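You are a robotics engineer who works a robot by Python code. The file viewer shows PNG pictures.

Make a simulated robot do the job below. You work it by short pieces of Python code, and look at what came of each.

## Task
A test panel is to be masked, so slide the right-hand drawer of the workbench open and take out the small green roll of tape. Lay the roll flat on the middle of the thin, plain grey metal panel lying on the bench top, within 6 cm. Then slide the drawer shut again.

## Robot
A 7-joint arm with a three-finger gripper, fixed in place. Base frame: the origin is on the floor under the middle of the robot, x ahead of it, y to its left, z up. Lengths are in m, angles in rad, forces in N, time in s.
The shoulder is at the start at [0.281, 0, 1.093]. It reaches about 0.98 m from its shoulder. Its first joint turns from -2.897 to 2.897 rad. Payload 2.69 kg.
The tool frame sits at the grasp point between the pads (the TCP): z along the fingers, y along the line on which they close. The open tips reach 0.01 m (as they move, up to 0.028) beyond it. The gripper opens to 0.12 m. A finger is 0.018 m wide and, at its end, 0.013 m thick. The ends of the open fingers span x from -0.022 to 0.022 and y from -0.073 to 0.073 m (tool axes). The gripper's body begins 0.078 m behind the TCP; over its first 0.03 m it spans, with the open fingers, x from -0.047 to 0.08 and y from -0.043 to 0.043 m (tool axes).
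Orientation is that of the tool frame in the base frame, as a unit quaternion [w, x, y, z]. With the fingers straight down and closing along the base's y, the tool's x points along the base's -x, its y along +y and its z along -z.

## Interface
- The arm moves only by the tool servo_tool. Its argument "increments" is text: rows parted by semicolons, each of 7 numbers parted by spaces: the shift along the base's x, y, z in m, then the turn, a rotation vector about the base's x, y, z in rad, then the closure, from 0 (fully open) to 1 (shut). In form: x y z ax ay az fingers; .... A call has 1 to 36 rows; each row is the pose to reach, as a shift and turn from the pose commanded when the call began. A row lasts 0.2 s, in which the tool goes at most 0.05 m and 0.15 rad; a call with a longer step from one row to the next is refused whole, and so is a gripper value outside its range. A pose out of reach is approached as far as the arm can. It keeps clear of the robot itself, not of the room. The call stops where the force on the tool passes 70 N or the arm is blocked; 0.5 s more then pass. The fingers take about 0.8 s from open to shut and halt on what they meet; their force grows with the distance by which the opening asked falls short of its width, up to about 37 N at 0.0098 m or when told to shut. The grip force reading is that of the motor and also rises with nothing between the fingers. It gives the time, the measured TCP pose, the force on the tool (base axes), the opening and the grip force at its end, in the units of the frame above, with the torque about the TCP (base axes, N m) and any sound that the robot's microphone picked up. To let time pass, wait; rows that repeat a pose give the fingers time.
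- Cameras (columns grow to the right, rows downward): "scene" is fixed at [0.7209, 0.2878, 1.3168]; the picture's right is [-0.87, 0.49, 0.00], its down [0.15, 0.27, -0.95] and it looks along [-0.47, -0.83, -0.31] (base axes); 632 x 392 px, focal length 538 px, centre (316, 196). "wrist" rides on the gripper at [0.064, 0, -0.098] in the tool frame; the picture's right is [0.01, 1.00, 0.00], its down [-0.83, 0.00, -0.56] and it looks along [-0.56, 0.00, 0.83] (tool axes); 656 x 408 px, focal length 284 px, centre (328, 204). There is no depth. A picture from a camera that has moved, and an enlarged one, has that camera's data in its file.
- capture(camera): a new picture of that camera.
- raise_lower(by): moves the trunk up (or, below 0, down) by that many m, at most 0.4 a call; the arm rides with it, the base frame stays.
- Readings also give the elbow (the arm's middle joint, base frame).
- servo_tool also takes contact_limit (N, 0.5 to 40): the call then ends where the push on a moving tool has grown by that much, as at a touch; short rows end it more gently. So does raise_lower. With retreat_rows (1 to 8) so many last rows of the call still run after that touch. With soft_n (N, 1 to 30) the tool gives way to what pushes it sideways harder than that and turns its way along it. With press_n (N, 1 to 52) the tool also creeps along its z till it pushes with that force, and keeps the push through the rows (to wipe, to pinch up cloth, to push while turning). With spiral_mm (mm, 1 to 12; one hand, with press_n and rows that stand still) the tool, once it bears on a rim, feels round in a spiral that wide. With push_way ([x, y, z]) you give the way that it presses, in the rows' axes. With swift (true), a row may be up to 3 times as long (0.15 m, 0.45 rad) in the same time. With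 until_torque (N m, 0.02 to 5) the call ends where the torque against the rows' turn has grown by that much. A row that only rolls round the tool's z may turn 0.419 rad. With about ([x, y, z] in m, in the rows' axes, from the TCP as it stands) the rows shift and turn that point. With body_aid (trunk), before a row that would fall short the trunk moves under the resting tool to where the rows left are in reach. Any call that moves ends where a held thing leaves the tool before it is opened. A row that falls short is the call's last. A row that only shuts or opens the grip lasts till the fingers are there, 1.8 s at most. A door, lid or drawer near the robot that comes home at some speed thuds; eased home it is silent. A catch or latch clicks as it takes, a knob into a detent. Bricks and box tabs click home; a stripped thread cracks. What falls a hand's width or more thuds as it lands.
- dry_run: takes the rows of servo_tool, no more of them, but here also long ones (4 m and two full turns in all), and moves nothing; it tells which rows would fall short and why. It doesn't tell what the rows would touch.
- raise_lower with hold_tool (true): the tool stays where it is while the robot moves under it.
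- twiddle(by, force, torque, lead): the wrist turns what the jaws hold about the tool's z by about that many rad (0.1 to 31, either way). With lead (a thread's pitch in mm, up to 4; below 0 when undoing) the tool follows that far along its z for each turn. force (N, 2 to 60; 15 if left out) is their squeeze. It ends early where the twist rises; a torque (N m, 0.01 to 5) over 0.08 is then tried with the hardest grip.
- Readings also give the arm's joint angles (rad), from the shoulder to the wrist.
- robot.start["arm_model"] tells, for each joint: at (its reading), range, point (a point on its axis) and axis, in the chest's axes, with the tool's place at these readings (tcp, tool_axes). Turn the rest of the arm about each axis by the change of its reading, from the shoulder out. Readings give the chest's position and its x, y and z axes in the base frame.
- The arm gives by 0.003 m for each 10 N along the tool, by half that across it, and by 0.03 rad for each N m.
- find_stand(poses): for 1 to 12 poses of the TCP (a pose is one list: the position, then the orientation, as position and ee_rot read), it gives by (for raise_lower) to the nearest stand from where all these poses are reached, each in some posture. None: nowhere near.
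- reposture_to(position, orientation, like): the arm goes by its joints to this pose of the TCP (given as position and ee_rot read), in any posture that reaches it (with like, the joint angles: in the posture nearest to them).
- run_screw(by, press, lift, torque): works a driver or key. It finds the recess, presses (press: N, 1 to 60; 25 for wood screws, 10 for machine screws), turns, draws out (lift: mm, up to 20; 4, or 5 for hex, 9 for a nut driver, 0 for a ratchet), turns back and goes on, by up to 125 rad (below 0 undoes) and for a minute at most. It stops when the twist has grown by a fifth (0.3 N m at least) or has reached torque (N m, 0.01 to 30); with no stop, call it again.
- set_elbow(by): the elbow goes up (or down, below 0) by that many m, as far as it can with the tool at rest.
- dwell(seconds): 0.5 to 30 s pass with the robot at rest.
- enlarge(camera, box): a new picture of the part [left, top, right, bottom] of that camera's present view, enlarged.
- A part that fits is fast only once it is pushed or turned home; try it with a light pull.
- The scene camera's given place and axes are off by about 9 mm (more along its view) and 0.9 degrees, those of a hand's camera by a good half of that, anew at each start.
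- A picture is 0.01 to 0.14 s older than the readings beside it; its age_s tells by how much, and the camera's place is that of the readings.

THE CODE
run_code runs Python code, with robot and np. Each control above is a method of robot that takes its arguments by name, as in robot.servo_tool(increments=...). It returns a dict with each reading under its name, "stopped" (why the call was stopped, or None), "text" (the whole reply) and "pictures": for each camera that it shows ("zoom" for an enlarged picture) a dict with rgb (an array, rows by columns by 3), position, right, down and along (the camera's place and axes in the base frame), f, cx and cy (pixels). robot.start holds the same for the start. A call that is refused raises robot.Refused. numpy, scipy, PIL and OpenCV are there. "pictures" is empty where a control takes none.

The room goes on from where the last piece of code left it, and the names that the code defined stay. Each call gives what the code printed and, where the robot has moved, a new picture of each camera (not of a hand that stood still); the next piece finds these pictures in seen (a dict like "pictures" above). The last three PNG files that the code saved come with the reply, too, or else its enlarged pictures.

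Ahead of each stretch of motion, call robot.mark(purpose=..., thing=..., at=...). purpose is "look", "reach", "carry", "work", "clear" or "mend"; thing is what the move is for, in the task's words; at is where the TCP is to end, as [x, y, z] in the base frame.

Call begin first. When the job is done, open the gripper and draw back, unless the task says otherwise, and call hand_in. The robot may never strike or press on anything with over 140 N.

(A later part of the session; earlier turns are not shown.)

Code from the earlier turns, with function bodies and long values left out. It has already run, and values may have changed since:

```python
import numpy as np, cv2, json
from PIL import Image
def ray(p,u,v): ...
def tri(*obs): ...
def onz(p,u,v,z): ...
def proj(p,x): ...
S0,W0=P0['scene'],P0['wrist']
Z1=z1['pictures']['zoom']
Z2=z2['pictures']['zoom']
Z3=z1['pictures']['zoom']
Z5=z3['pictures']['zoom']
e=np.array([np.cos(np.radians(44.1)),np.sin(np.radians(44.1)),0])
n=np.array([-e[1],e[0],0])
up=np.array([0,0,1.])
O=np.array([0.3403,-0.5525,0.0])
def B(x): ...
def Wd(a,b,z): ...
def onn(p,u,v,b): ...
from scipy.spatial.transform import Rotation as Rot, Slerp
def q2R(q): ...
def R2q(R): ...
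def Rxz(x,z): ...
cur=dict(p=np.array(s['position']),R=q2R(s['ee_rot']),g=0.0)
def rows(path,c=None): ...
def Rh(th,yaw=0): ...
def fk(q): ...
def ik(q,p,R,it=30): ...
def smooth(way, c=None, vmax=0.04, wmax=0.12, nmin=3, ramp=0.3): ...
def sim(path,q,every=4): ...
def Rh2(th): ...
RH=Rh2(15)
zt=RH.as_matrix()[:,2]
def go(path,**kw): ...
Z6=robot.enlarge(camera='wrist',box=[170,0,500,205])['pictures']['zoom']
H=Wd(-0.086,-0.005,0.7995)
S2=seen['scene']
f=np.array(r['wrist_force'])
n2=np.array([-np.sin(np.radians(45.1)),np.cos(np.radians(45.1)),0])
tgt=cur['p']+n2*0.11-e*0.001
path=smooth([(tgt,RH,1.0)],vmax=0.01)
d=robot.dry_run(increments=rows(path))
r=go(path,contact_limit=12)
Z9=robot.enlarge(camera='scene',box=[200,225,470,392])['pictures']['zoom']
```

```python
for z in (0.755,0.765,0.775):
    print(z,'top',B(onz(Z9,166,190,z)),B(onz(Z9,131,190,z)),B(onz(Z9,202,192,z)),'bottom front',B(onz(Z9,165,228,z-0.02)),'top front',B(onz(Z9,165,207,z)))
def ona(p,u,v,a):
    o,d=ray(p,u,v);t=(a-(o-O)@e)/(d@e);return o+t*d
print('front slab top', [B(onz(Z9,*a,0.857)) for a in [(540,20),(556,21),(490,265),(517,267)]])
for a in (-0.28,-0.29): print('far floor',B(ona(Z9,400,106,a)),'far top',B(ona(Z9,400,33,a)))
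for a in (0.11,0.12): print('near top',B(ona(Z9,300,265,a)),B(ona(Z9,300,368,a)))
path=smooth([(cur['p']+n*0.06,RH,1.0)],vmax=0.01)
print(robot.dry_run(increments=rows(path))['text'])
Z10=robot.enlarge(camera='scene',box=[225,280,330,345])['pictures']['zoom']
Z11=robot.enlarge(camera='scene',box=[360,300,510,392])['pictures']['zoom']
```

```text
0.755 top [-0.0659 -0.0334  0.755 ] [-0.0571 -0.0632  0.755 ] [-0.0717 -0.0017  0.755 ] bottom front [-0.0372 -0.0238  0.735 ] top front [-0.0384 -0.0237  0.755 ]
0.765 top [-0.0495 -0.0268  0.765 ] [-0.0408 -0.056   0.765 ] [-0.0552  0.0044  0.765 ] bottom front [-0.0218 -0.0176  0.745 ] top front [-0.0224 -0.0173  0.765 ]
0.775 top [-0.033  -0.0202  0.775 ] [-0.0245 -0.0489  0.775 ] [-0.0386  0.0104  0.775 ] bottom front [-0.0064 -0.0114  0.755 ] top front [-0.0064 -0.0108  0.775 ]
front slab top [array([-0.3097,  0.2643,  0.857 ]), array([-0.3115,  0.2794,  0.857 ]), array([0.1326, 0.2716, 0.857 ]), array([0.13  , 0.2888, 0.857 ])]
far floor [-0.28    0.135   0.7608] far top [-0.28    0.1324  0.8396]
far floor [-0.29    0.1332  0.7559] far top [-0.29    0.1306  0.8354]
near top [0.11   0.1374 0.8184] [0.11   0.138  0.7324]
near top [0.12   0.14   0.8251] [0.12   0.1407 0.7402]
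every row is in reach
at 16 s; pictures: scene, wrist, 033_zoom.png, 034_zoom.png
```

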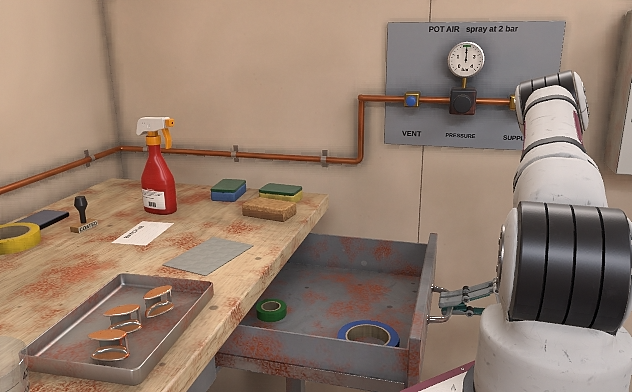

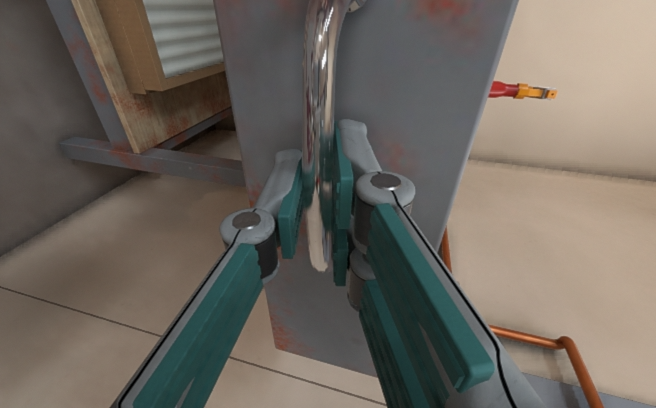

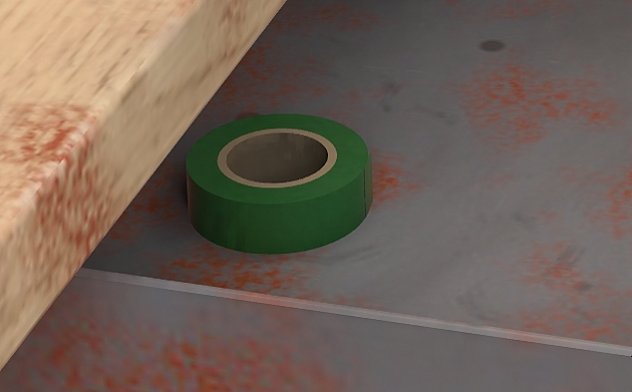

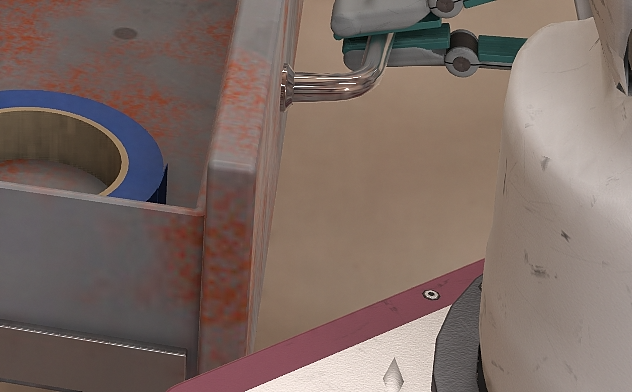

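```python
path=[(cur['p']+n*d,RH,1.0) for d in np.arange(0.02,0.17,0.02)]
print(robot.dry_run(increments=rows(path))['text'])
print(onz(S2,400,392,0.935),onz(S2,474,361,0.935),Wd(0.133,0.37,0.857))
```

```text
every row is in reach
[ 0.4023 -0.0933  0.935 ] [ 0.2916 -0.0951  0.935 ] [ 0.1783 -0.1942  0.857 ]
at 16 s; pictures: scene, wrist
```

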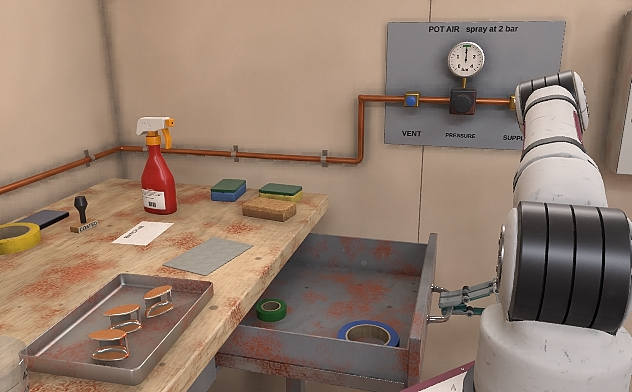

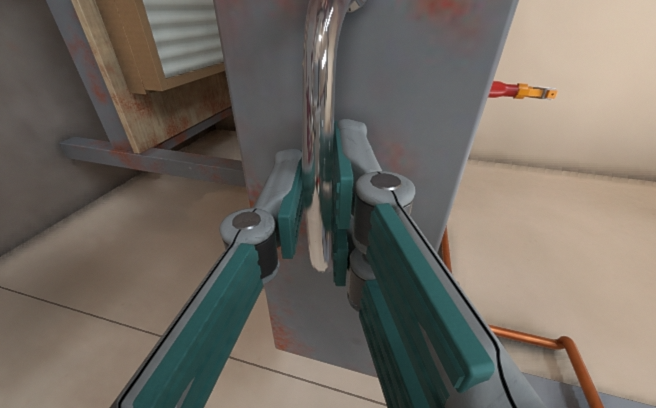

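```python
tgt=cur['p']+n2*0.07-e*0.003;tgt[2]=0.801
robot.mark(purpose='work',thing='right-hand drawer',at=[float(v) for v in tgt])
path=smooth([(tgt,RH,1.0)],vmax=0.008)
r=go(path,contact_limit=9)
Z12=robot.enlarge(camera='scene',box=[200,225,470,392])['pictures']['zoom']
```

```text
t: 19.9
position: [-0.0072, -0.3255, 0.7999]
ee_rot: [0.565, 0.734, 0.299, 0.229]
wrist_force: [6.2, -0.8, 1.7]
ft_torque: [-0.28, 0.06, -0.22]
grip_width: 0.0109
gripper_force: 36.9
joint angles: [2.498, 1.255, -0.37, 1.772, 1.346, 1.686, -1.524]
elbow: [-0.0339, -0.2209, 1.1806]
joints allow a turn about the tool's z of: [4.538, -1.571]
trunk travel left (down, up): [-0.39, 0.196]
chest position: [0.2805, -0.0009, 1.0923]
chest axes: [[1.0, 0.0, -0.0003], [0.0, 1.0, 0.0004], [0.0003, -0.0004, 1.0]]
B [-0.0916  0.4048  0.7999] err [ 0.0044  0.0026 -0.0011] [-0.0029 -0.0004  0.0027]
at 20 s; pictures: scene, wrist, 039_zoom.png
```

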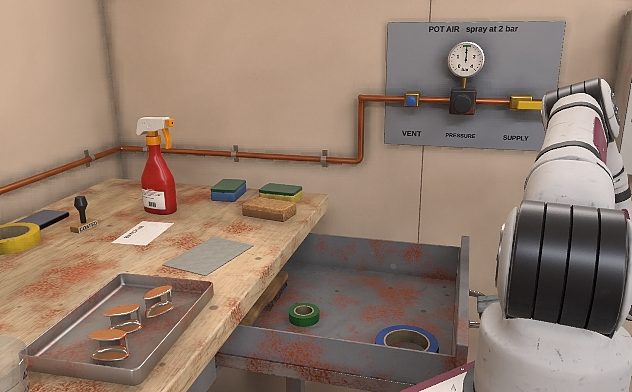

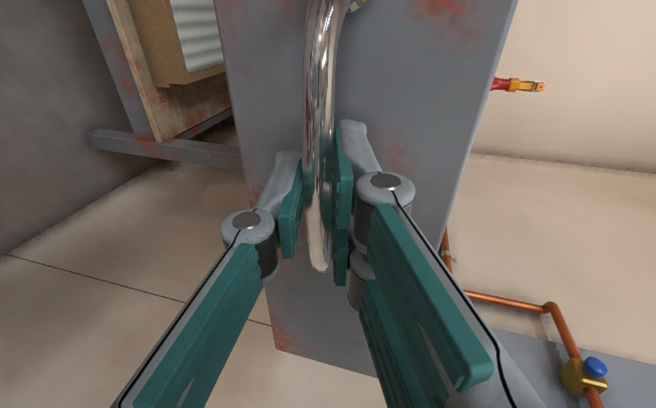

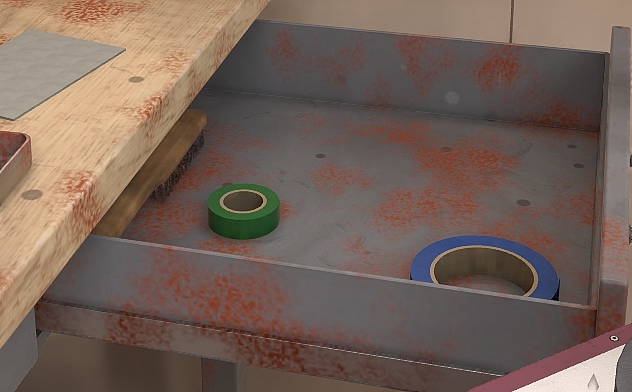

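```python
HOPEN=np.array(r['position']);qn=np.array(r['joint angles'])
Z13=robot.enlarge(camera='scene',box=[250,280,355,345])['pictures']['zoom']
def ringfit(Z):
    im=Z['rgb'].astype(int);m=((im[...,1]>im[...,0]+12)&(im[...,1]>im[...,2]+12)).astype(np.uint8)
    cs,h=cv2.findContours(m,cv2.RETR_CCOMP,cv2.CHAIN_APPROX_NONE)
    inner=[c for c,hh in zip(cs,h[0]) if hh[3]>=0]
    c=max(inner,key=cv2.contourArea);return cv2.fitEllipse(c)
E10,E13=ringfit(Z10),ringfit(Z13);print(E10,E13)
for z in (0.755,0.765,0.775,0.785):
    a=onz(Z10,*E10[0],z);b=onz(Z13,*E13[0],z);print(z,B(b),B(b)-B(a))
def Rg(th):
    th=np.radians(th);return Rxz(n,-up*np.cos(th)-n*np.sin(th))
RG=Rg(10);zg=RG.as_matrix()[:,2]
G=onz(Z13,*E13[0],0.772)
cur['p']=HOPEN.copy()
sl=Slerp([0,1],Rot.concatenate([RH,RG]))
p1=[(HOPEN,RH,0.66)]
c1=dict(p=HOPEN,R=RH,g=0.66)
p2=smooth([(HOPEN-0.045*zt,RH,0.64),(Wd(-0.09,0.435,0.905),sl(0.2),0.6),(Wd(-0.07,0.27,0.945),sl(0.65),0.4),(G-0.11*zg,RG,0.25)],c=c1,vmax=0.035)
print(len(p2));sim(p2,qn,1)
print(robot.dry_run(increments=rows(p1+p2))['text'])
```

```text
((276.65374755859375, 157.62730407714844), (60.84226608276367, 121.2601547241211), 86.40924072265625) ((323.8997802734375, 183.7821044921875), (62.89309310913086, 122.47276306152344), 88.52752685546875)
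0.755 [-0.067   0.0378  0.755 ] [-0.0026  0.0706  0.    ]
0.765 [-0.0505  0.0432  0.765 ] [-0.0026  0.0693  0.    ]
0.775 [-0.034   0.0485  0.775 ] [-0.0025  0.068   0.    ]
0.785 [-0.0176  0.0539  0.785 ] [-0.0025  0.0668  0.    ]
23
0 [ 2.5   1.26 -0.38  1.76  1.34  1.69 -1.52] 0.0 tcp [-0.092  0.412  0.8  ] elb [-0.04 -0.22  1.18] wr [-0.17 -0.16  0.86]
1 [ 2.53  1.26 -0.39  1.74  1.31  1.71 -1.51] 0.0 tcp [-0.092  0.431  0.804] elb [-0.04 -0.21  1.18] wr [-0.18 -0.14  0.86]
2 [ 2.55  1.25 -0.41  1.72  1.29  1.74 -1.51] 0.0 tcp [-0.092  0.448  0.812] elb [-0.05 -0.2   1.18] wr [-0.2  -0.13  0.87]
3 [ 2.53  1.19 -0.43  1.75  1.26  1.73 -1.52] 0.0 tcp [-0.091  0.447  0.835] elb [-0.04 -0.2   1.21] wr [-0.2  -0.14  0.9 ]
4 [ 2.48  1.09 -0.47  1.79  1.2   1.71 -1.56] 0.0 tcp [-0.091  0.443  0.868] elb [-0.02 -0.21  1.24] wr [-0.2  -0.15  0.95]
5 [ 2.43  1.   -0.5   1.81  1.14  1.68 -1.59] 0.0 tcp [-0.09   0.438  0.897] elb [ 0.   -0.21  1.28] wr [-0.2  -0.17  0.99]
6 [ 2.39  0.95 -0.52  1.82  1.1   1.65 -1.63] 0.0 tcp [-0.09   0.431  0.909] elb [ 0.02 -0.22  1.29] wr [-0.19 -0.19  1.02]
7 [ 2.34  0.9  -0.53  1.84  1.07  1.6  -1.67] 0.0 tcp [-0.088  0.419  0.918] elb [ 0.04 -0.22  1.31] wr [-0.18 -0.2   1.04]
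8 [ 2.27  0.85 -0.54  1.87  1.05  1.54 -1.7 ] 0.0 tcp [-0.086  0.403  0.925] elb [ 0.06 -0.23  1.33] wr [-0.17 -0.22  1.06]
9 [ 2.2   0.8  -0.54  1.9   1.04  1.47 -1.73] 0.0 tcp [-0.084  0.382  0.932] elb [ 0.08 -0.23  1.34] wr [-0.15 -0.25  1.08]
10 [ 2.13  0.75 -0.55  1.93  1.02  1.4  -1.75] 0.0 tcp [-0.081  0.358  0.937] elb [ 0.11 -0.24  1.36] wr [-0.12 -0.27  1.1 ]
11 [ 2.05  0.7  -0.55  1.96  1.01  1.32 -1.75] 0.0 tcp [-0.078  0.333  0.941] elb [ 0.14 -0.24  1.37] wr [-0.09 -0.3   1.11]
12 [ 1.96  0.66 -0.54  1.98  1.    1.24 -1.75] 0.0 tcp [-0.075  0.307  0.943] elb [ 0.16 -0.24  1.38] wr [-0.06 -0.32  1.13]
13 [ 1.88  0.63 -0.54  1.99  0.98  1.17 -1.75] 0.0 tcp [-0.072  0.281  0.945] elb [ 0.18 -0.24  1.39] wr [-0.03 -0.35  1.14]
14 [ 1.8   0.6  -0.54  2.    0.97  1.09 -1.74] 0.0 tcp [-0.068  0.257  0.945] elb [ 0.2  -0.24  1.4 ] wr [-0.   -0.37  1.14]
15 [ 1.72  0.59 -0.53  2.    0.95  1.01 -1.72] 0.0 tcp [-0.065  0.231  0.941] elb [ 0.22 -0.24  1.4 ] wr [ 0.03 -0.39  1.15]
16 [ 1.64  0.59 -0.52  2.    0.93  0.93 -1.7 ] 0.0 tcp [-0.061  0.204  0.935] elb [ 0.24 -0.24  1.4 ] wr [ 0.07 -0.41  1.15]
17 [ 1.56  0.6  -0.51  1.99  0.91  0.86 -1.67] 0.0 tcp [-0.056  0.175  0.926] elb [ 0.26 -0.25  1.4 ] wr [ 0.1  -0.43  1.15]
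18 [ 1.48  0.62 -0.5   1.97  0.89  0.79 -1.64] 0.0 tcp [-0.052  0.145  0.915] elb [ 0.28 -0.26  1.39] wr [ 0.14 -0.45  1.14]
19 [ 1.4   0.66 -0.5   1.93  0.87  0.72 -1.6 ] 0.0 tcp [-0.047  0.114  0.903] elb [ 0.31 -0.27  1.38] wr [ 0.18 -0.47  1.13]
20 [ 1.34  0.7  -0.5   1.9   0.84  0.68 -1.56] 0.0 tcp [-0.042  0.088  0.891] elb [ 0.33 -0.27  1.37] wr [ 0.21 -0.49  1.12]
21 [ 1.29  0.73 -0.5   1.87  0.82  0.66 -1.53] 0.0 tcp [-0.04   0.071  0.883] elb [ 0.34 -0.28  1.36] wr [ 0.23 -0.5   1.11]
22 [ 1.28  0.74 -0.5   1.86  0.82  0.66 -1.52] 0.0 tcp [-0.039  0.066  0.88 ] elb [ 0.35 -0.28  1.36] wr [ 0.24 -0.5   1.11]
every row is in reach
at 20 s; pictures: scene, wrist, 041_zoom.png
```

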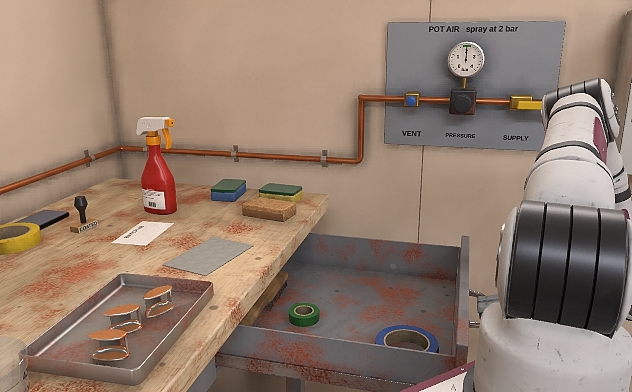

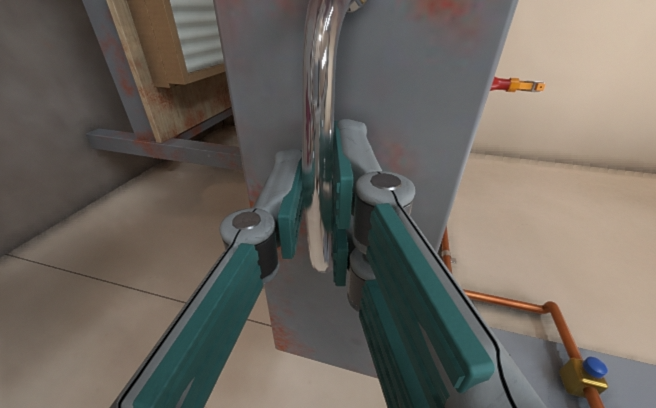

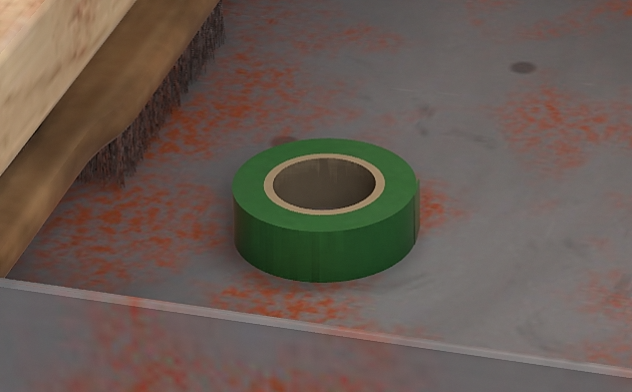

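```python
L=lambda v:[float(x) for x in v]
back=HOPEN-0.048*zt
robot.mark(purpose='clear',thing='handle of the right-hand drawer',at=L(back))
r=go([(HOPEN,RH,0.66)]+smooth([(back,RH,0.66)],c=c1,vmax=0.022))
assert not r['stopped']
G=onz(Z13,*E13[0],0.768)
path=smooth([(Wd(-0.09,0.435,0.905),sl(0.2),0.6),(Wd(-0.07,0.27,0.945),sl(0.65),0.4),(G-0.11*zg,RG,0.25)],vmax=0.038)
d=robot.dry_run(increments=rows(path));print(len(path),d['text'])
if 'every row' in d['text']:
    robot.mark(purpose='reach',thing='small green roll of tape',at=L(G))
    r=go(path)
```

```text
t: 21.7
position: [-0.0408, -0.2914, 0.8119]
ee_rot: [0.564, 0.735, 0.297, 0.232]
wrist_force: [-0.3, 0.9, -0.2]
ft_torque: [0.01, 0.0, -0.02]
grip_width: 0.0405
gripper_force: 0.2
joint angles: [2.562, 1.253, -0.412, 1.714, 1.278, 1.744, -1.494]
elbow: [-0.0487, -0.1957, 1.1816]
joints allow a turn about the tool's z of: [4.538, -1.571]
trunk travel left (down, up): [-0.39, 0.196]
chest position: [0.2803, -0.0009, 1.0923]
chest axes: [[1.0, 0.0001, -0.0001], [-0.0001, 1.0, 0.0003], [0.0001, -0.0003, 1.0]]
B [-0.092   0.4527  0.8119] err [-0.0013  0.0008 -0.0004] [ 0.0024 -0.006   0.003 ]
18 every row is in reach
t: 25.9
position: [0.261, -0.5392, 0.8753]
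ee_rot: [0.075, 0.391, 0.917, -0.033]
wrist_force: [-0.6, -0.1, -0.4]
ft_torque: [0.01, -0.01, 0.0]
grip_width: 0.0911
gripper_force: 0.1
joint angles: [1.304, 0.749, -0.489, 1.834, 0.785, 0.66, -1.494]
elbow: [0.3388, -0.2839, 1.355]
joints allow a turn about the tool's z of: [4.712, -2.967]
trunk travel left (down, up): [-0.39, 0.196]
chest position: [0.2817, -0.0002, 1.0915]
chest axes: [[1.0, 0.0001, -0.0006], [-0.0001, 1.0, 0.0009], [0.0006, -0.0009, 1.0]]
B [-0.0477  0.0647  0.8753] err [-0.0021 -0.0009 -0.001 ] [ 0.0063  0.0086 -0.0052]
at 26 s; pictures: scene, wrist
```

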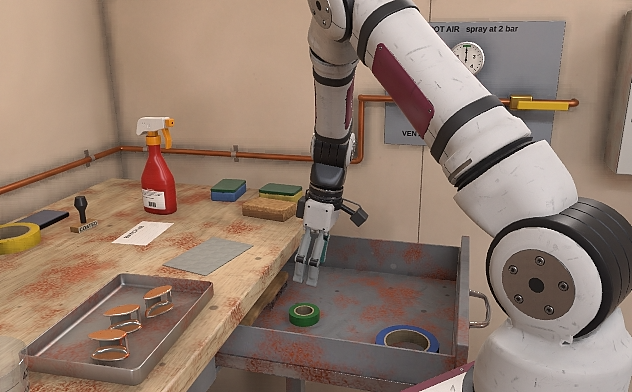

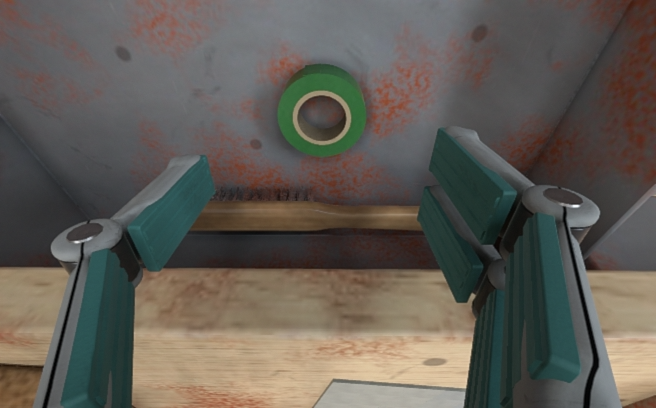

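```python
W4=seen['wrist'];S4=seen['scene'];Rm=q2R(r['ee_rot']);pm=np.array(r['position'])
Z14=robot.enlarge(camera='wrist',box=[160,30,490,235])['pictures']['zoom']
Z15=robot.enlarge(camera='scene',box=[235,245,375,332])['pictures']['zoom']
def ringfit2(Z):
    im=Z['rgb'].astype(int);m=((im[...,1]>im[...,0]+12)&(im[...,1]>im[...,2]+20)).astype(np.uint8)
    cs,h=cv2.findContours(m,cv2.RETR_CCOMP,cv2.CHAIN_APPROX_NONE)
    inner=[c for c,hh in zip(cs,h[0]) if hh[3]>=0]
    return max(inner,key=cv2.contourArea)[:,0,:]
def circ(Z,c,z):
    P=np.array([onz(Z,u,v,z)[:2] for u,v in c]);A=np.c_[2*P,np.ones(len(P))];x=np.linalg.lstsq(A,(P**2).sum(1),rcond=None)[0]
    return B([x[0],x[1],z]),np.sqrt(x[2]+x[0]**2+x[1]**2)
c14,c15=ringfit2(Z14),ringfit2(Z15)
for z in (0.76,0.765,0.77,0.775,0.78): print(z,circ(Z14,c14,z),circ(Z15,c15,z))
print('floor dots',[(B(x),rr) for x,rr in (tri((W4,123,53),(Z12,320,156)),tri((W4,255.5,144),(Z13,284,141)),tri((W4,434,362),(S0,646/2.5,646/2.5)),tri((W4,333,379),(S0,633/2.5,614/2.5)))])
```

```text
0.76 (array([-0.0525,  0.0431,  0.76  ]), np.float64(0.022318203316785225)) (array([-0.0591,  0.0407,  0.76  ]), np.float64(0.020761034352224872))
0.765 (array([-0.0524,  0.0456,  0.765 ]), np.float64(0.02176795175572362)) (array([-0.0509,  0.0434,  0.765 ]), np.float64(0.020574602650071536))
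0.77 (array([-0.0522,  0.0481,  0.77  ]), np.float64(0.021217700194649042)) (array([-0.0426,  0.046 ,  0.77  ]), np.float64(0.020388170947914005))
0.775 (array([-0.0521,  0.0506,  0.775 ]), np.float64(0.020667448633581945)) (array([-0.0344,  0.0487,  0.775 ]), np.float64(0.020201739245756287))
0.78 (array([-0.052 ,  0.0531,  0.78  ]), np.float64(0.02011719707251329)) (array([-0.0262,  0.0514,  0.78  ]), np.float64(0.02001530754359699))
floor dots [(array([-0.1955,  0.0789,  0.7384]), [0.004638910014060663, 0.004638910014060567]), (array([-0.1124,  0.0092,  0.7416]), [0.0010371903372949037, 0.0010371903372947148]), (array([ 0.0126, -0.0253,  0.9032]), [0.005085038537641961, 0.005085038537641909]), (array([-0.0427, -0.0584,  0.9023]), [0.005265776491585985, 0.005265776491586135])]
at 26 s; pictures: 048_zoom.png, 049_zoom.png
```

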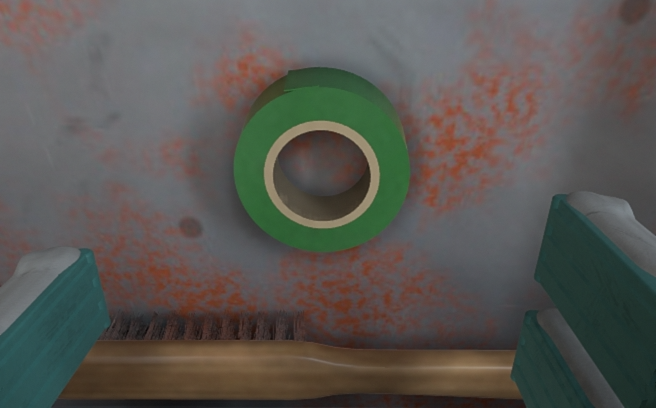

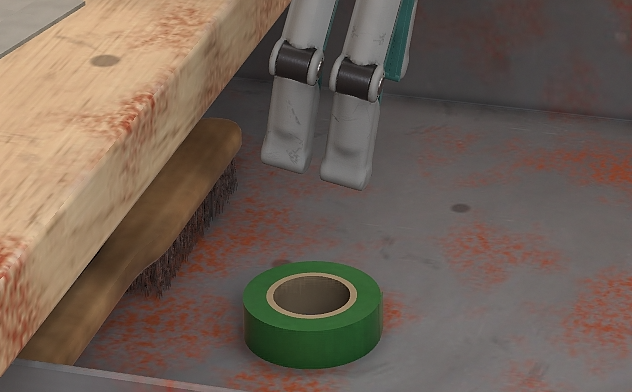

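```python
from scipy.optimize import least_squares
def cor(p,dx):
    M=np.c_[p['right'],p['down'],p['along']];M2=M@Rot.from_rotvec(dx[3:]).as_matrix()
    o=dict(p);o.update(position=np.array(p['position'])+M@dx[:3],right=M2[:,0],down=M2[:,1],along=M2[:,2]);return o
isS=lambda p:np.linalg.norm(np.array(p['position'])-S0['position'])<1e-3
k=2.5
feat={'c1':[(Z1,287,14),(W0,428/k,286/k),(W4,333,379.5)],'c2':[(Z1,163,91),(W0,675/k,551/k)],'c3':[(Z1,52,65),(W0,530/k,631/k)],'c4':[(Z9,32,29),(W0,267/k,414/k)],
'dot':[(Z3,174,25),(W0,590/k,328/k),(W4,434,362)],'dot2':[(Z1,183,174),(W0,903/k,593/k)],'dot3':[(Z5,87,286),(W0,1071/k,736/k)],
'hm':[(Z3,370,217),(Z2,280,117),(Z6,333,205)],'hf':[(Z3,397,140),(Z6,333,345)],'hn':[(Z3,287,306),(Z2,417,273)],
'f1':[(W4,123,53),(Z15,460,208)],'f2':[(Z14,190,226),(Z13,284,141)],'ring':[(Z14,322,174),(Z13,324,184)]}
names=list(feat);X0=np.array([tri(*feat[k_])[0] for k_ in names])
w=r['grip_width']/2
tips=[(Z14,91,249,0.009,-w),(Z14,109,322,-0.009,-w),(Z14,555,195,0.022,w),(Z14,534,279,0.004,w),(Z14,527,311,-0.004,w),(Z14,511,373,-0.022,w)]
def res(x):
    ds,dw=x[:6],x[6:12];zt_=x[12];X=x[13:].reshape(-1,3);o=[]
    o+=list(ds[:3]/[.006,.006,.01])+list(ds[3:]/np.radians(.6))+list(dw[:3]/.0035)+list(dw[3:]/np.radians(.35))
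    for nm,P in zip(names,X):
        for p,u,v in feat[nm]:
            sg=(0.7 if nm[0]!='h' else 2)*p['f']/(538 if isS(p) else 284)
            o+=list((proj(cor(p,ds if isS(p) else dw),P)-[u,v])/sg)
    for p,u,v,tx,ty in tips: o+=list((proj(cor(p,dw),pm+Rm.apply([tx,ty,zt_]))-[u,v])/4)
    o+=list((proj(cor(Z15,ds),pm+Rm.apply([0,w+0.012,zt_]))-[313,176])/5)
    D=dict(zip(names,X))
    o+=[(D[a][2]-D[b][2])/.0007 for a,b in [('c1','c2'),('c1','c3'),('c1','c4'),('dot','dot2'),('dot','dot3'),('f1','f2'),('hm','hf'),('hm','hn')]]+[(D['hm'][2]-0.7995)/.002]
    return np.array(o)
sol=least_squares(res,np.r_[np.zeros(12),0.018,X0.ravel()]);DS,DW=sol.x[:6],sol.x[6:12]
print(sol.cost,DS,DW,sol.x[12])
FE=dict(zip(names,sol.x[13:].reshape(-1,3)))
for a in FE:print(a,FE[a],B(FE[a]))
C=lambda p:cor(p,DS if isS(p) else DW)
print('diam',np.linalg.norm(onz(C(Z14),234,170,FE['ring'][2])-onz(C(Z14),410,170,FE['ring'][2])))
print('edge',B(onz(C(W4),320,333,FE['dot'][2])))
```

```text
12.54356295358386 [-0.0011 -0.0067 -0.0097  0.0007  0.0019  0.0048] [ 0.0042  0.0028  0.0084 -0.0013 -0.003  -0.0108] 0.01242456841565234
c1 [ 0.3507 -0.62    0.9066] [-0.0395 -0.0557  0.9066]
c2 [ 0.4756 -0.5387  0.9067] [ 0.1068 -0.0843  0.9067]
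c3 [ 0.5295 -0.6195  0.9065] [ 0.0893 -0.1797  0.9065]
c4 [ 0.4054 -0.7035  0.9068] [-0.0583 -0.1537  0.9068]
dot [ 0.3667 -0.5615  0.9062] [ 0.0127 -0.0248  0.9062]
dot2 [ 0.5004 -0.4279  0.9061] [ 0.2017 -0.0219  0.9061]
dot3 [ 0.6065 -0.3219  0.906 ] [ 0.3517 -0.0197  0.906 ]
hm [ 0.2867 -0.6189  0.8005] [-0.0847 -0.0104  0.8005]
hf [ 0.2557 -0.6611  0.8005] [-0.1363 -0.0191  0.8005]
hn [ 0.3248 -0.5886  0.8006] [-0.0362 -0.0151  0.8006]
f1 [ 0.1544 -0.6222  0.7527] [-0.1819  0.0793  0.7527]
f2 [ 0.2573 -0.6175  0.7527] [-0.1049  0.011   0.7527]
ring [ 0.2744 -0.5547  0.7717] [-0.0489  0.0442  0.7717]
diam 0.06181246466940726
edge [-0.0466  0.0091  0.9062]
at 26 s; pictures: none, as the robot has not moved
```

```python
RC=Wd(-0.0485,0.045,0.760)      # centre of the roll
G=RC-0.020*zg
robot.mark(purpose='reach',thing='small green roll of tape',at=L(G))
r=go(smooth([(G-0.022*zg,RG,0.29)],vmax=0.02))
Z16=robot.enlarge(camera='wrist',box=[160,50,490,255])['pictures']['zoom']
Z17=robot.enlarge(camera='scene',box=[225,235,385,335])['pictures']['zoom']
c16=ringfit2(Z16)
for z in (0.76,0.765,0.77,0.775): print(z,circ(Z14,c14,z),circ(Z16,c16,z),'|',circ(C(Z14),c14,z),circ(C(Z16),c16,z))
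```

```text
t: 27.3
position: [0.2671, -0.549, 0.8017]
ee_rot: [0.077, 0.39, 0.917, -0.034]
wrist_force: [0.4, 0.8, -0.6]
ft_torque: [0.0, 0.02, 0.01]
grip_width: 0.085
gripper_force: 0.0
joint angles: [1.353, 0.901, -0.403, 1.791, 0.915, 0.555, -1.595]
elbow: [0.337, -0.325, 1.3123]
joints allow a turn about the tool's z of: [4.712, -2.967]
trunk travel left (down, up): [-0.39, 0.196]
chest position: [0.2812, -0.0006, 1.0924]
chest axes: [[1.0, 0.0, -0.0006], [0.0, 1.0, 0.001], [0.0006, -0.001, 1.0]]
B [-0.0501  0.0535  0.8017] err [-0.002  -0.0003  0.0003] [ 0.0027  0.0058 -0.0033]
0.76 (array([-0.0525,  0.0431,  0.76  ]), np.float64(0.022318203316785225)) (array([-0.0535,  0.0388,  0.76  ]), np.float64(0.023432279046980413)) | (array([-0.0495,  0.037 ,  0.76  ]), np.float64(0.021887760524159933)) (array([-0.0499,  0.0338,  0.76  ]), np.float64(0.022709050542835674))
0.765 (array([-0.0524,  0.0456,  0.765 ]), np.float64(0.02176795175572362)) (array([-0.0534,  0.0425,  0.765 ]), np.float64(0.022514086294358533)) | (array([-0.0493,  0.0395,  0.765 ]), np.float64(0.021336729063964294)) (array([-0.0498,  0.0375,  0.765 ]), np.float64(0.02178911806774062))
0.77 (array([-0.0522,  0.0481,  0.77  ]), np.float64(0.021217700194649042)) (array([-0.0533,  0.0462,  0.77  ]), np.float64(0.021595893541745664)) | (array([-0.0492,  0.042 ,  0.77  ]), np.float64(0.02078569760378112)) (array([-0.0496,  0.0412,  0.77  ]), np.float64(0.020869185592643547))
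0.775 (array([-0.0521,  0.0506,  0.775 ]), np.float64(0.020667448633581945)) (array([-0.0532,  0.0499,  0.775 ]), np.float64(0.020677700789113473)) | (array([-0.049 ,  0.0445,  0.775 ]), np.float64(0.020234666143574397)) (array([-0.0495,  0.0449,  0.775 ]), np.float64(0.019949253117540006))
at 27 s; pictures: scene, wrist, 051_zoom.png, 052_zoom.png
```

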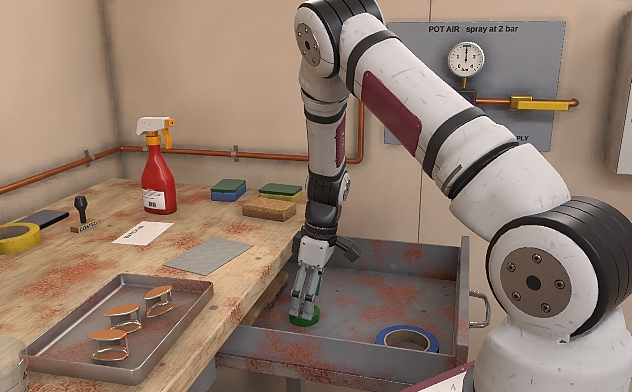

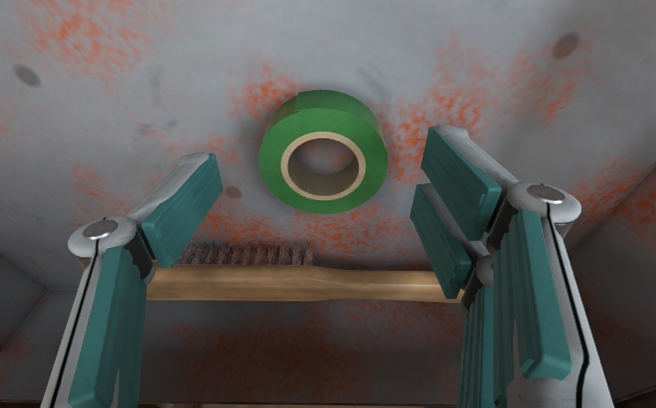

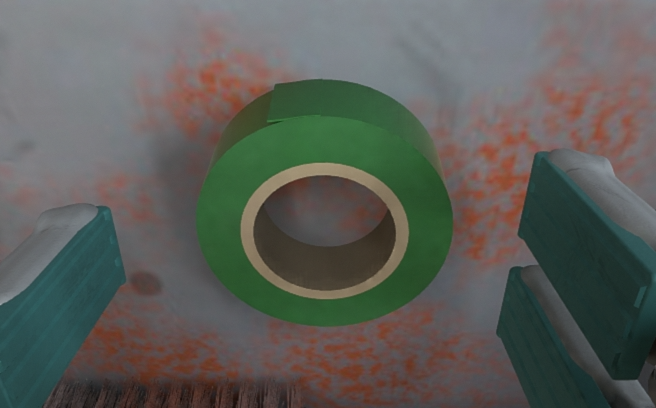

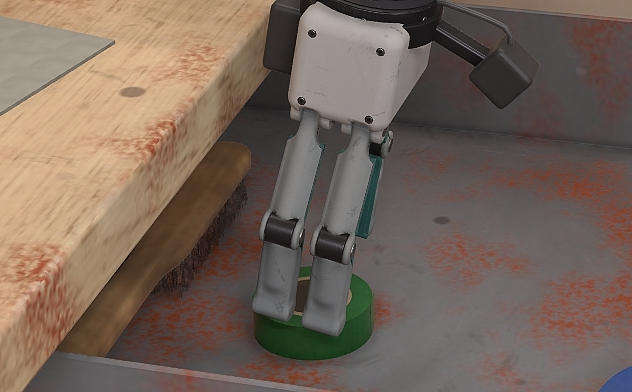

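```python
G=Wd(-0.048,0.0495,0.786)
robot.mark(purpose='reach',thing='small green roll of tape',at=L(G))
r=go(smooth([(G,RG,0.33)],vmax=0.008)+[(G,RG,0.565)])
Z18=robot.enlarge(camera='scene',box=[225,235,385,335])['pictures']['zoom']
```

```text
t: 28.7
position: [0.2688, -0.5526, 0.7857]
ee_rot: [0.075, 0.39, 0.917, -0.033]
wrist_force: [0.0, -1.8, 1.9]
ft_torque: [0.0, 0.01, -0.01]
grip_width: 0.0612
gripper_force: 29.6
joint angles: [1.361, 0.932, -0.387, 1.773, 0.925, 0.538, -1.599]
elbow: [0.3352, -0.3316, 1.2986]
joints allow a turn about the tool's z of: [4.712, -2.967]
trunk travel left (down, up): [-0.39, 0.196]
chest position: [0.2811, -0.0006, 1.0924]
chest axes: [[1.0, 0.0, -0.0006], [0.0, 1.0, 0.001], [0.0006, -0.001, 1.0]]
B [-0.0514  0.0497  0.7857] err [-0.0026 -0.0022 -0.0003] [ 0.0061  0.0087 -0.0033]
at 29 s; pictures: scene, wrist, 055_zoom.png
```

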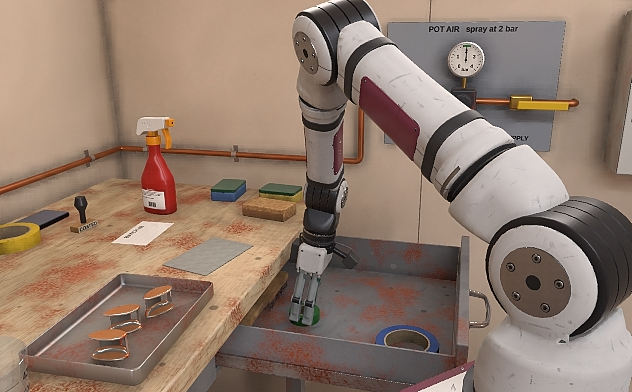

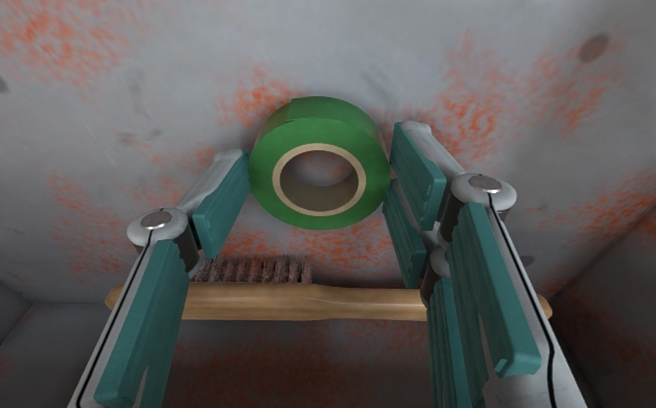

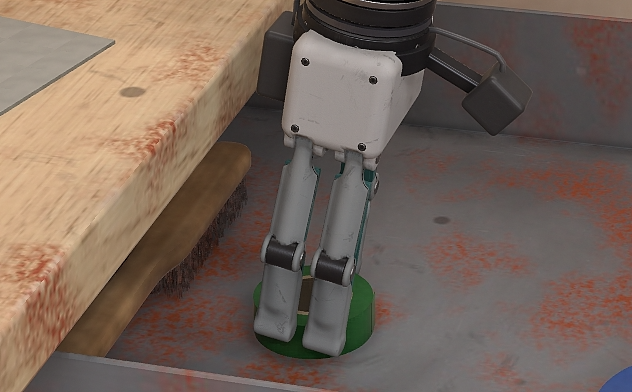

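```python
PC=np.mean([FE[k_] for k_ in('c1','c2','c3','c4')],axis=0);print(PC,B(PC))
PL=PC+n*0.0035+e*0.002+up*0.032
robot.mark(purpose='carry',thing='small green roll of tape',at=L(PL))
path=smooth([(Wd(-0.045,0.072,0.86),RG,.565),(Wd(-0.035,0.066,0.955),RG,.565),(Wd(-0.012,0.0,0.995),RG,.565),(Wd(0.018,-0.09,0.988),RG,.565),(PL+up*0.016,RG,.565)],vmax=0.03)
d=robot.dry_run(increments=rows(path));print(len(path),d['text'])
if 'every row' in d['text']:
    r=go(path)
    Z19=robot.enlarge(camera='scene',box=[140,200,280,287])['pictures']['zoom']
```

```text
[ 0.4403 -0.6204  0.9067] [ 0.0246 -0.1184  0.9067]
16 every row is in reach
t: 32.8
position: [0.4368, -0.6159, 0.9552]
ee_rot: [0.075, 0.39, 0.917, -0.033]
wrist_force: [-0.9, 0.3, -0.5]
ft_torque: [0.02, 0.0, 0.02]
grip_width: 0.0612
gripper_force: 29.2
joint angles: [0.99, 0.826, -0.604, 1.433, 0.663, 0.941, -0.983]
elbow: [0.4293, -0.2706, 1.338]
joints allow a turn about the tool's z of: [4.189, -3.142]
trunk travel left (down, up): [-0.39, 0.196]
chest position: [0.2815, -0.0006, 1.0921]
chest axes: [[1.0, 0.0, -0.0007], [0.0, 1.0, 0.001], [0.0007, -0.001, 1.0]]
B [ 0.0252 -0.1127  0.9552] err [-0.0025  0.0006  0.0005] [ 0.0061  0.0087 -0.0033]
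at 33 s; pictures: scene, wrist, 059_zoom.png
```

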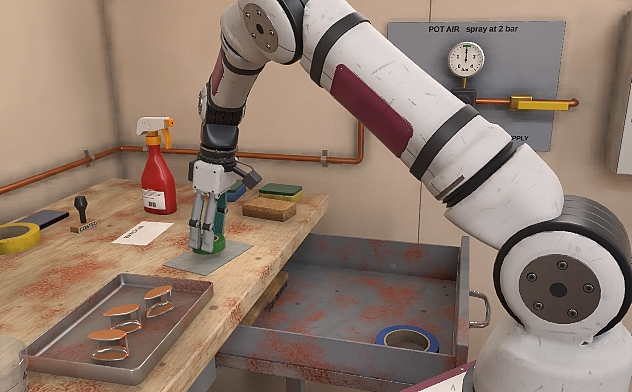

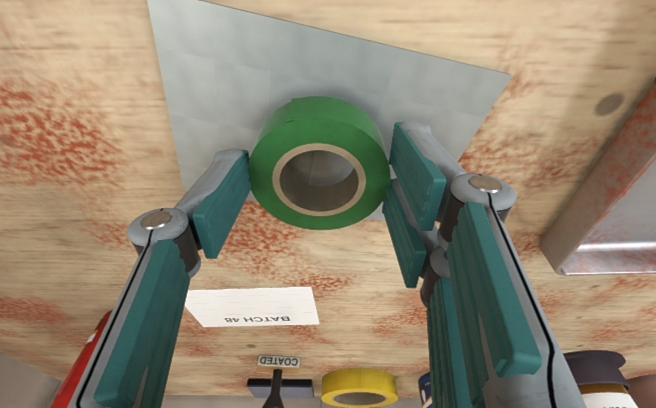

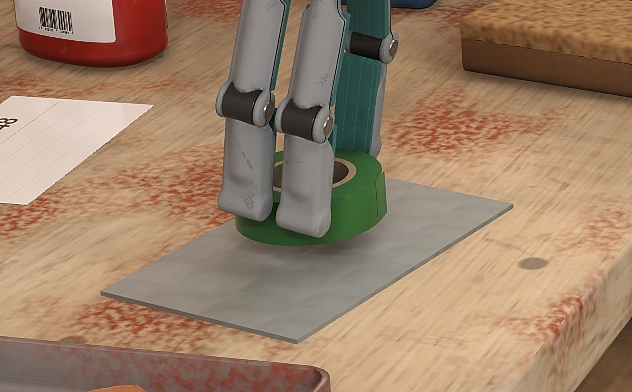

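```python
W5=seen['wrist']
print(tri((C(W5),511,75),(C(Z19),297,340)),tri((C(W5),511,75),(C(W0),675/k,551/k)))
robot.mark(purpose='carry',thing='small green roll of tape',at=L(PL))
p0=cur['p'].copy()
path=[(p0-up*d,RG,.565) for d in (0.004,0.008,0.011,0.013,0.015,0.017,0.019,0.021,0.023,0.025)]
r=go(path,contact_limit=3.5)
Z20=robot.enlarge(camera='scene',box=[140,200,280,287])['pictures']['zoom']
```

```text
(array([ 0.4766, -0.5384,  0.9077]), [0.0008780239604132307, 0.0008780239604131402]) (array([ 0.4773, -0.5387,  0.9061]), [0.0010829597538238238, 0.0010829597538236067])
t: 34.6
position: [0.4368, -0.616, 0.9415]
ee_rot: [0.075, 0.39, 0.917, -0.033]
wrist_force: [-0.1, 0.7, 0.0]
ft_torque: [-0.01, 0.0, 0.02]
grip_width: 0.0612
gripper_force: 29.5
joint angles: [0.997, 0.84, -0.59, 1.445, 0.672, 0.915, -0.993]
elbow: [0.4349, -0.274, 1.3336]
joints allow a turn about the tool's z of: [4.189, -3.142]
trunk travel left (down, up): [-0.39, 0.196]
chest position: [0.2815, -0.0006, 1.0921]
chest axes: [[1.0, 0.0, -0.0007], [0.0, 1.0, 0.001], [0.0007, -0.001, 1.0]]
stopped in row 6: the force on the tool changed by as much as was asked; the commanded pose now lies on the row's line, as far along as the tool got
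B [ 0.0251 -0.1128  0.9415] err [-0.0025  0.0005  0.0118] [ 0.0061  0.0087 -0.0033]
at 35 s; pictures: scene, wrist, 062_zoom.png
```

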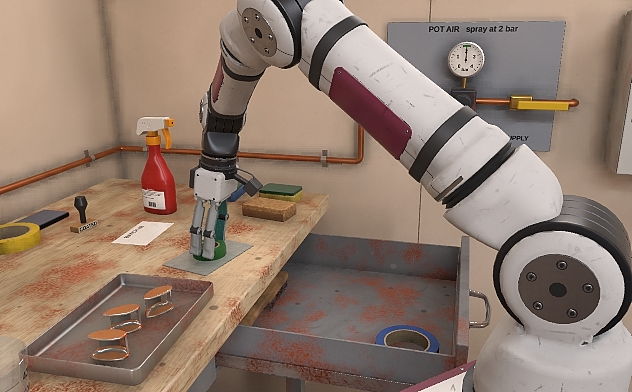

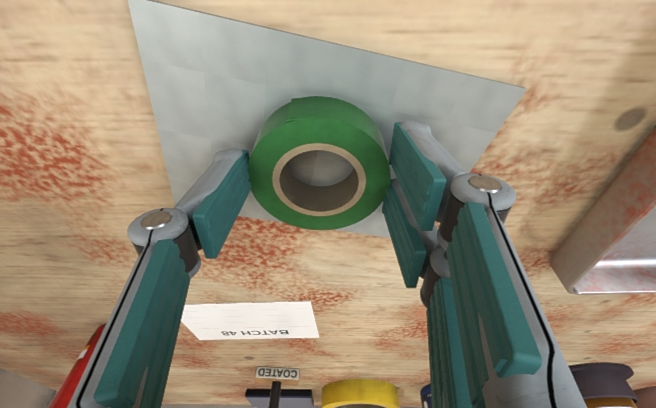

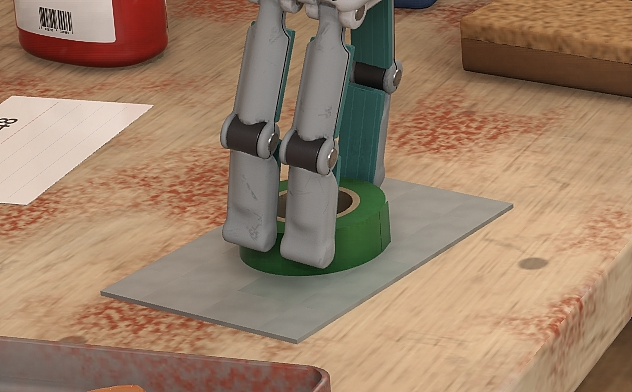

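```python
cur['R']=RG;cur['p']=np.array([p0[0],p0[1],0.941])
pr=cur['p'].copy();top=pr-0.05*zg
robot.mark(purpose='clear',thing='small green roll of tape',at=L(top))
r=go([(pr,RG,0.3)]+smooth([(top,RG,0.3)],c=dict(p=pr,R=RG,g=0.3),vmax=0.022))
assert not r['stopped']
H2=HOPEN.copy();H2[2]=0.8005
path=smooth([(Wd(0.0,-0.02,1.01),RG,0.35),(Wd(-0.07,0.27,0.96),sl(0.6),0.5),(Wd(-0.09,0.435,0.905),sl(0.2),0.6),(H2-0.052*zt,RH,0.62)],vmax=0.04)
d=robot.dry_run(increments=rows(path));print(len(path),d['text'])
if 'every row' in d['text']:
    robot.mark(purpose='reach',thing='handle of the right-hand drawer',at=L(H2))
    r=go(path)
```

```text
t: 36.1
position: [0.4326, -0.6092, 0.991]
ee_rot: [0.075, 0.39, 0.917, -0.033]
wrist_force: [-0.9, -0.7, 0.0]
ft_torque: [0.01, 0.01, 0.02]
grip_width: 0.0842
gripper_force: 0.2
joint angles: [0.983, 0.764, -0.621, 1.436, 0.621, 0.991, -0.962]
elbow: [0.4266, -0.2573, 1.3566]
joints allow a turn about the tool's z of: [4.189, -3.142]
trunk travel left (down, up): [-0.39, 0.196]
chest position: [0.2815, -0.0005, 1.0921]
chest axes: [[1.0, 0.0, -0.0008], [0.0, 1.0, 0.0009], [0.0008, -0.0009, 1.0]]
B [ 0.0268 -0.105   0.991 ] err [-0.0007  0.0011  0.0008] [ 0.0061  0.0087 -0.0033]
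22 every row is in reach
t: 41.7
position: [-0.0432, -0.2887, 0.8138]
ee_rot: [0.562, 0.735, 0.299, 0.233]
wrist_force: [0.6, -0.8, 0.2]
ft_torque: [0.0, -0.04, 0.01]
grip_width: 0.0447
gripper_force: 0.0
joint angles: [2.529, 1.269, -0.468, 1.702, 1.299, 1.791, -1.504]
elbow: [-0.0445, -0.2068, 1.1773]
joints allow a turn about the tool's z of: [4.538, -1.571]
trunk travel left (down, up): [-0.39, 0.196]
chest position: [0.2807, -0.0014, 1.0905]
chest axes: [[1.0, 0.0, -0.0001], [0.0, 1.0, 0.0004], [0.0001, -0.0004, 1.0]]
B [-0.0918  0.4563  0.8138] err [-0.001   0.0007 -0.0002] [ 0.005  -0.0041  0.008 ]
at 42 s; pictures: scene, wrist
```

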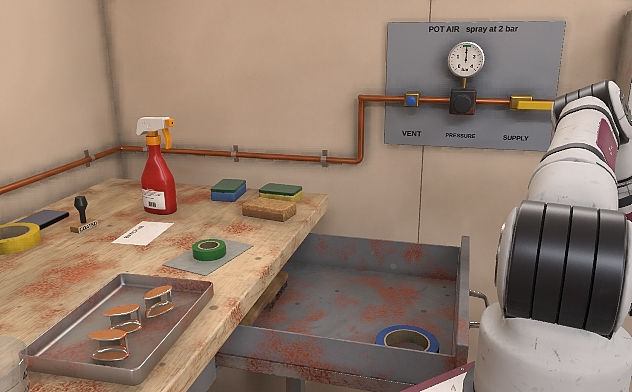

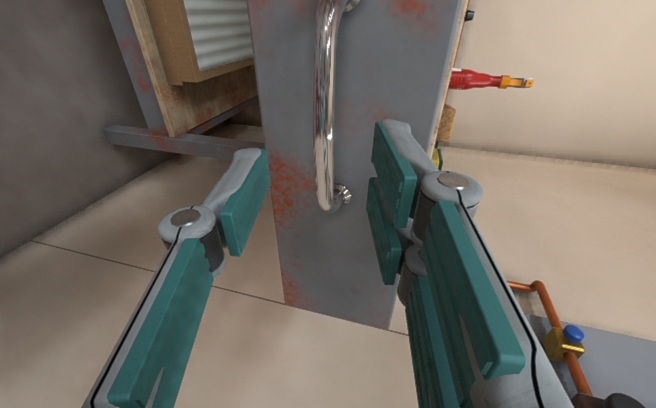

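```python
HC=np.array([0.2813,-0.615,0.8003])
robot.mark(purpose='reach',thing='handle of the right-hand drawer',at=L(H2))
r=go(smooth([(H2,RH,.68)],vmax=0.02)+[(H2,RH,1.0)])
assert not r['stopped'] and 0.008<r['grip_width']<0.015
robot.mark(purpose='work',thing='right-hand drawer',at=L(HC))
path=smooth([(HC+n*0.02,RH,1.0)],vmax=0.017);print(len(path))
r=go(path,soft_n=8)
if not r['stopped'] and np.linalg.norm(r['wrist_force'])<20:
    b0=B(cur['p'])[1];dist=b0-B(HC)[1]+0.008
    pa=cur['p'].copy();Ra=cur['R']
    r=go([(pa-n*d,Ra,1.0) for d in np.linspace(0,dist,11)[1:]],contact_limit=10)
    f=np.array(r['wrist_force']);print(f@e,f@n)
```

```text
t: 43.4
position: [-0.011, -0.3266, 0.8002]
ee_rot: [0.564, 0.733, 0.301, 0.232]
wrist_force: [0.3, 0.1, 2.1]
ft_torque: [-0.14, 0.06, 0.03]
grip_width: 0.0112
gripper_force: 37.3
joint angles: [2.461, 1.269, -0.415, 1.759, 1.365, 1.726, -1.524]
elbow: [-0.0261, -0.2304, 1.177]
joints allow a turn about the tool's z of: [4.538, -1.571]
trunk travel left (down, up): [-0.39, 0.196]
chest position: [0.2808, -0.0014, 1.0905]
chest axes: [[1.0, 0.0, -0.0002], [0.0, 1.0, 0.0004], [0.0002, -0.0004, 1.0]]
B [-0.0951  0.4067  0.8002] err [-0.0038 -0.0011 -0.0003] [-0.0017 -0.0024  0.0101]
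23
t: 48.4
position: [0.2647, -0.5992, 0.8007]
ee_rot: [0.564, 0.733, 0.301, 0.231]
wrist_force: [-0.6, 4.4, 5.2]
ft_torque: [-0.23, 0.1, -0.09]
grip_width: 0.0112
gripper_force: 37.5
joint angles: [1.93, 1.197, -0.031, 1.789, 1.951, 1.278, -1.412]
elbow: [0.1478, -0.3565, 1.1991]
joints allow a turn about the tool's z of: [4.538, -2.269]
trunk travel left (down, up): [-0.39, 0.196]
chest position: [0.2809, -0.0016, 1.0904]
chest axes: [[1.0, 0.0, -0.0003], [0.0, 1.0, 0.0006], [0.0003, -0.0006, 1.0]]
B [-0.0868  0.0191  0.8007] err [-0.0027  0.0014  0.0004] [-0.0023 -0.001   0.0089]
t: 50.9
position: [0.28, -0.6155, 0.8011]
ee_rot: [0.565, 0.732, 0.302, 0.231]
wrist_force: [-0.9, 2.4, 3.0]
ft_torque: [-0.05, -0.01, 0.02]
grip_width: 0.0112
gripper_force: 36.5
joint angles: [1.901, 1.204, -0.014, 1.756, 1.976, 1.251, -1.395]
elbow: [0.1557, -0.359, 1.1978]
joints allow a turn about the tool's z of: [4.538, -2.269]
trunk travel left (down, up): [-0.389, 0.197]
chest position: [0.281, -0.0019, 1.0904]
chest axes: [[1.0, 0.0, -0.0004], [0.0, 1.0, 0.0008], [0.0004, -0.0008, 1.0]]
heard: click
stopped in row 10: the force on the tool changed by as much as was asked; the commanded pose now lies on the row's line, as far along as the tool got
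B [-0.0871 -0.0033  0.8011] err [-0.0062  0.0059  0.0004] [-0.0031  0.0001  0.0016]
1.0238770438346847 2.349824631564736
at 51 s; pictures: scene, wrist
```

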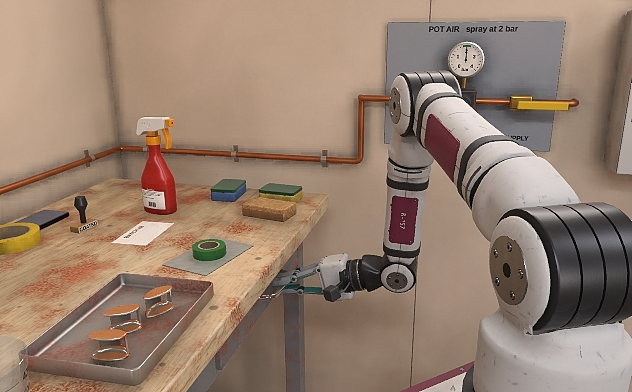

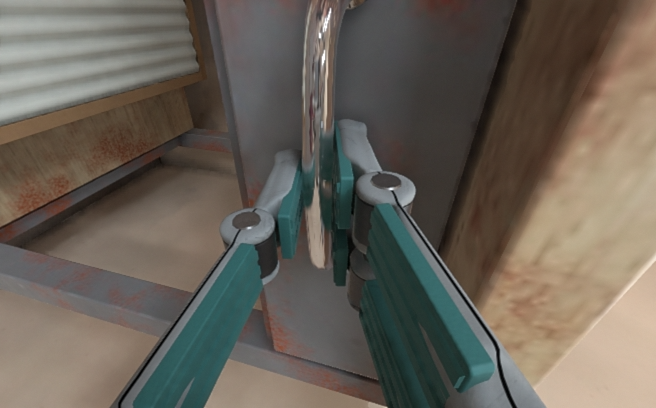

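```python
pa=cur['p'].copy();Ra=cur['R'];end=pa-0.15*zt+up*0.02
robot.mark(purpose='clear',thing='handle of the right-hand drawer',at=L(end))
r=go([(pa,Ra,0.68)]+smooth([(pa-0.06*zt,Ra,0.66),(end,Ra,0.0)],c=dict(p=pa,R=Ra,g=0.68),vmax=0.022))
Za=robot.enlarge(camera='scene',box=[235,255,320,308])['pictures']['zoom']
Zb=robot.enlarge(camera='scene',box=[150,220,265,291])['pictures']['zoom']
Sf=robot.capture(camera='scene')['pictures']['scene']
cc=circ(C(Zb),ringfit2(Zb),PC[2]+0.019);print(cc,B(PC),np.linalg.norm((cc[0]-B(PC))[:2]))
Image.fromarray(np.hstack([Z3['rgb'],Za['rgb']])).save('c.png')
Image.fromarray(Zb['rgb']).save('d.png')
Image.fromarray(np.hstack([S0['rgb'],Sf['rgb']])).save('e.png')
```

```text
t: 53.8
position: [0.1798, -0.5124, 0.8584]
ee_rot: [0.561, 0.738, 0.296, 0.23]
wrist_force: [0.9, -0.1, 0.0]
ft_torque: [-0.01, 0.0, -0.01]
grip_width: 0.1199
gripper_force: 0.1
joint angles: [2.077, 1.035, -0.161, 1.995, 1.759, 1.417, -1.421]
elbow: [0.1023, -0.3079, 1.2606]
joints allow a turn about the tool's z of: [4.363, -1.571]
trunk travel left (down, up): [-0.389, 0.197]
chest position: [0.2809, -0.0018, 1.0904]
chest axes: [[1.0, 0.0, -0.0003], [0.0, 1.0, 0.0007], [0.0003, -0.0007, 1.0]]
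B [-0.0874  0.1405  0.8584] err [ 0.0006 -0.0009 -0.0015] [ 0.0148 -0.0001 -0.0117]
(array([ 0.0238, -0.1198,  0.9257]), np.float64(0.02063399834362195)) [ 0.0246 -0.1184  0.9067] 0.0016423979177351072
at 54 s; pictures: scene, wrist, c.png, d.png, e.png
```

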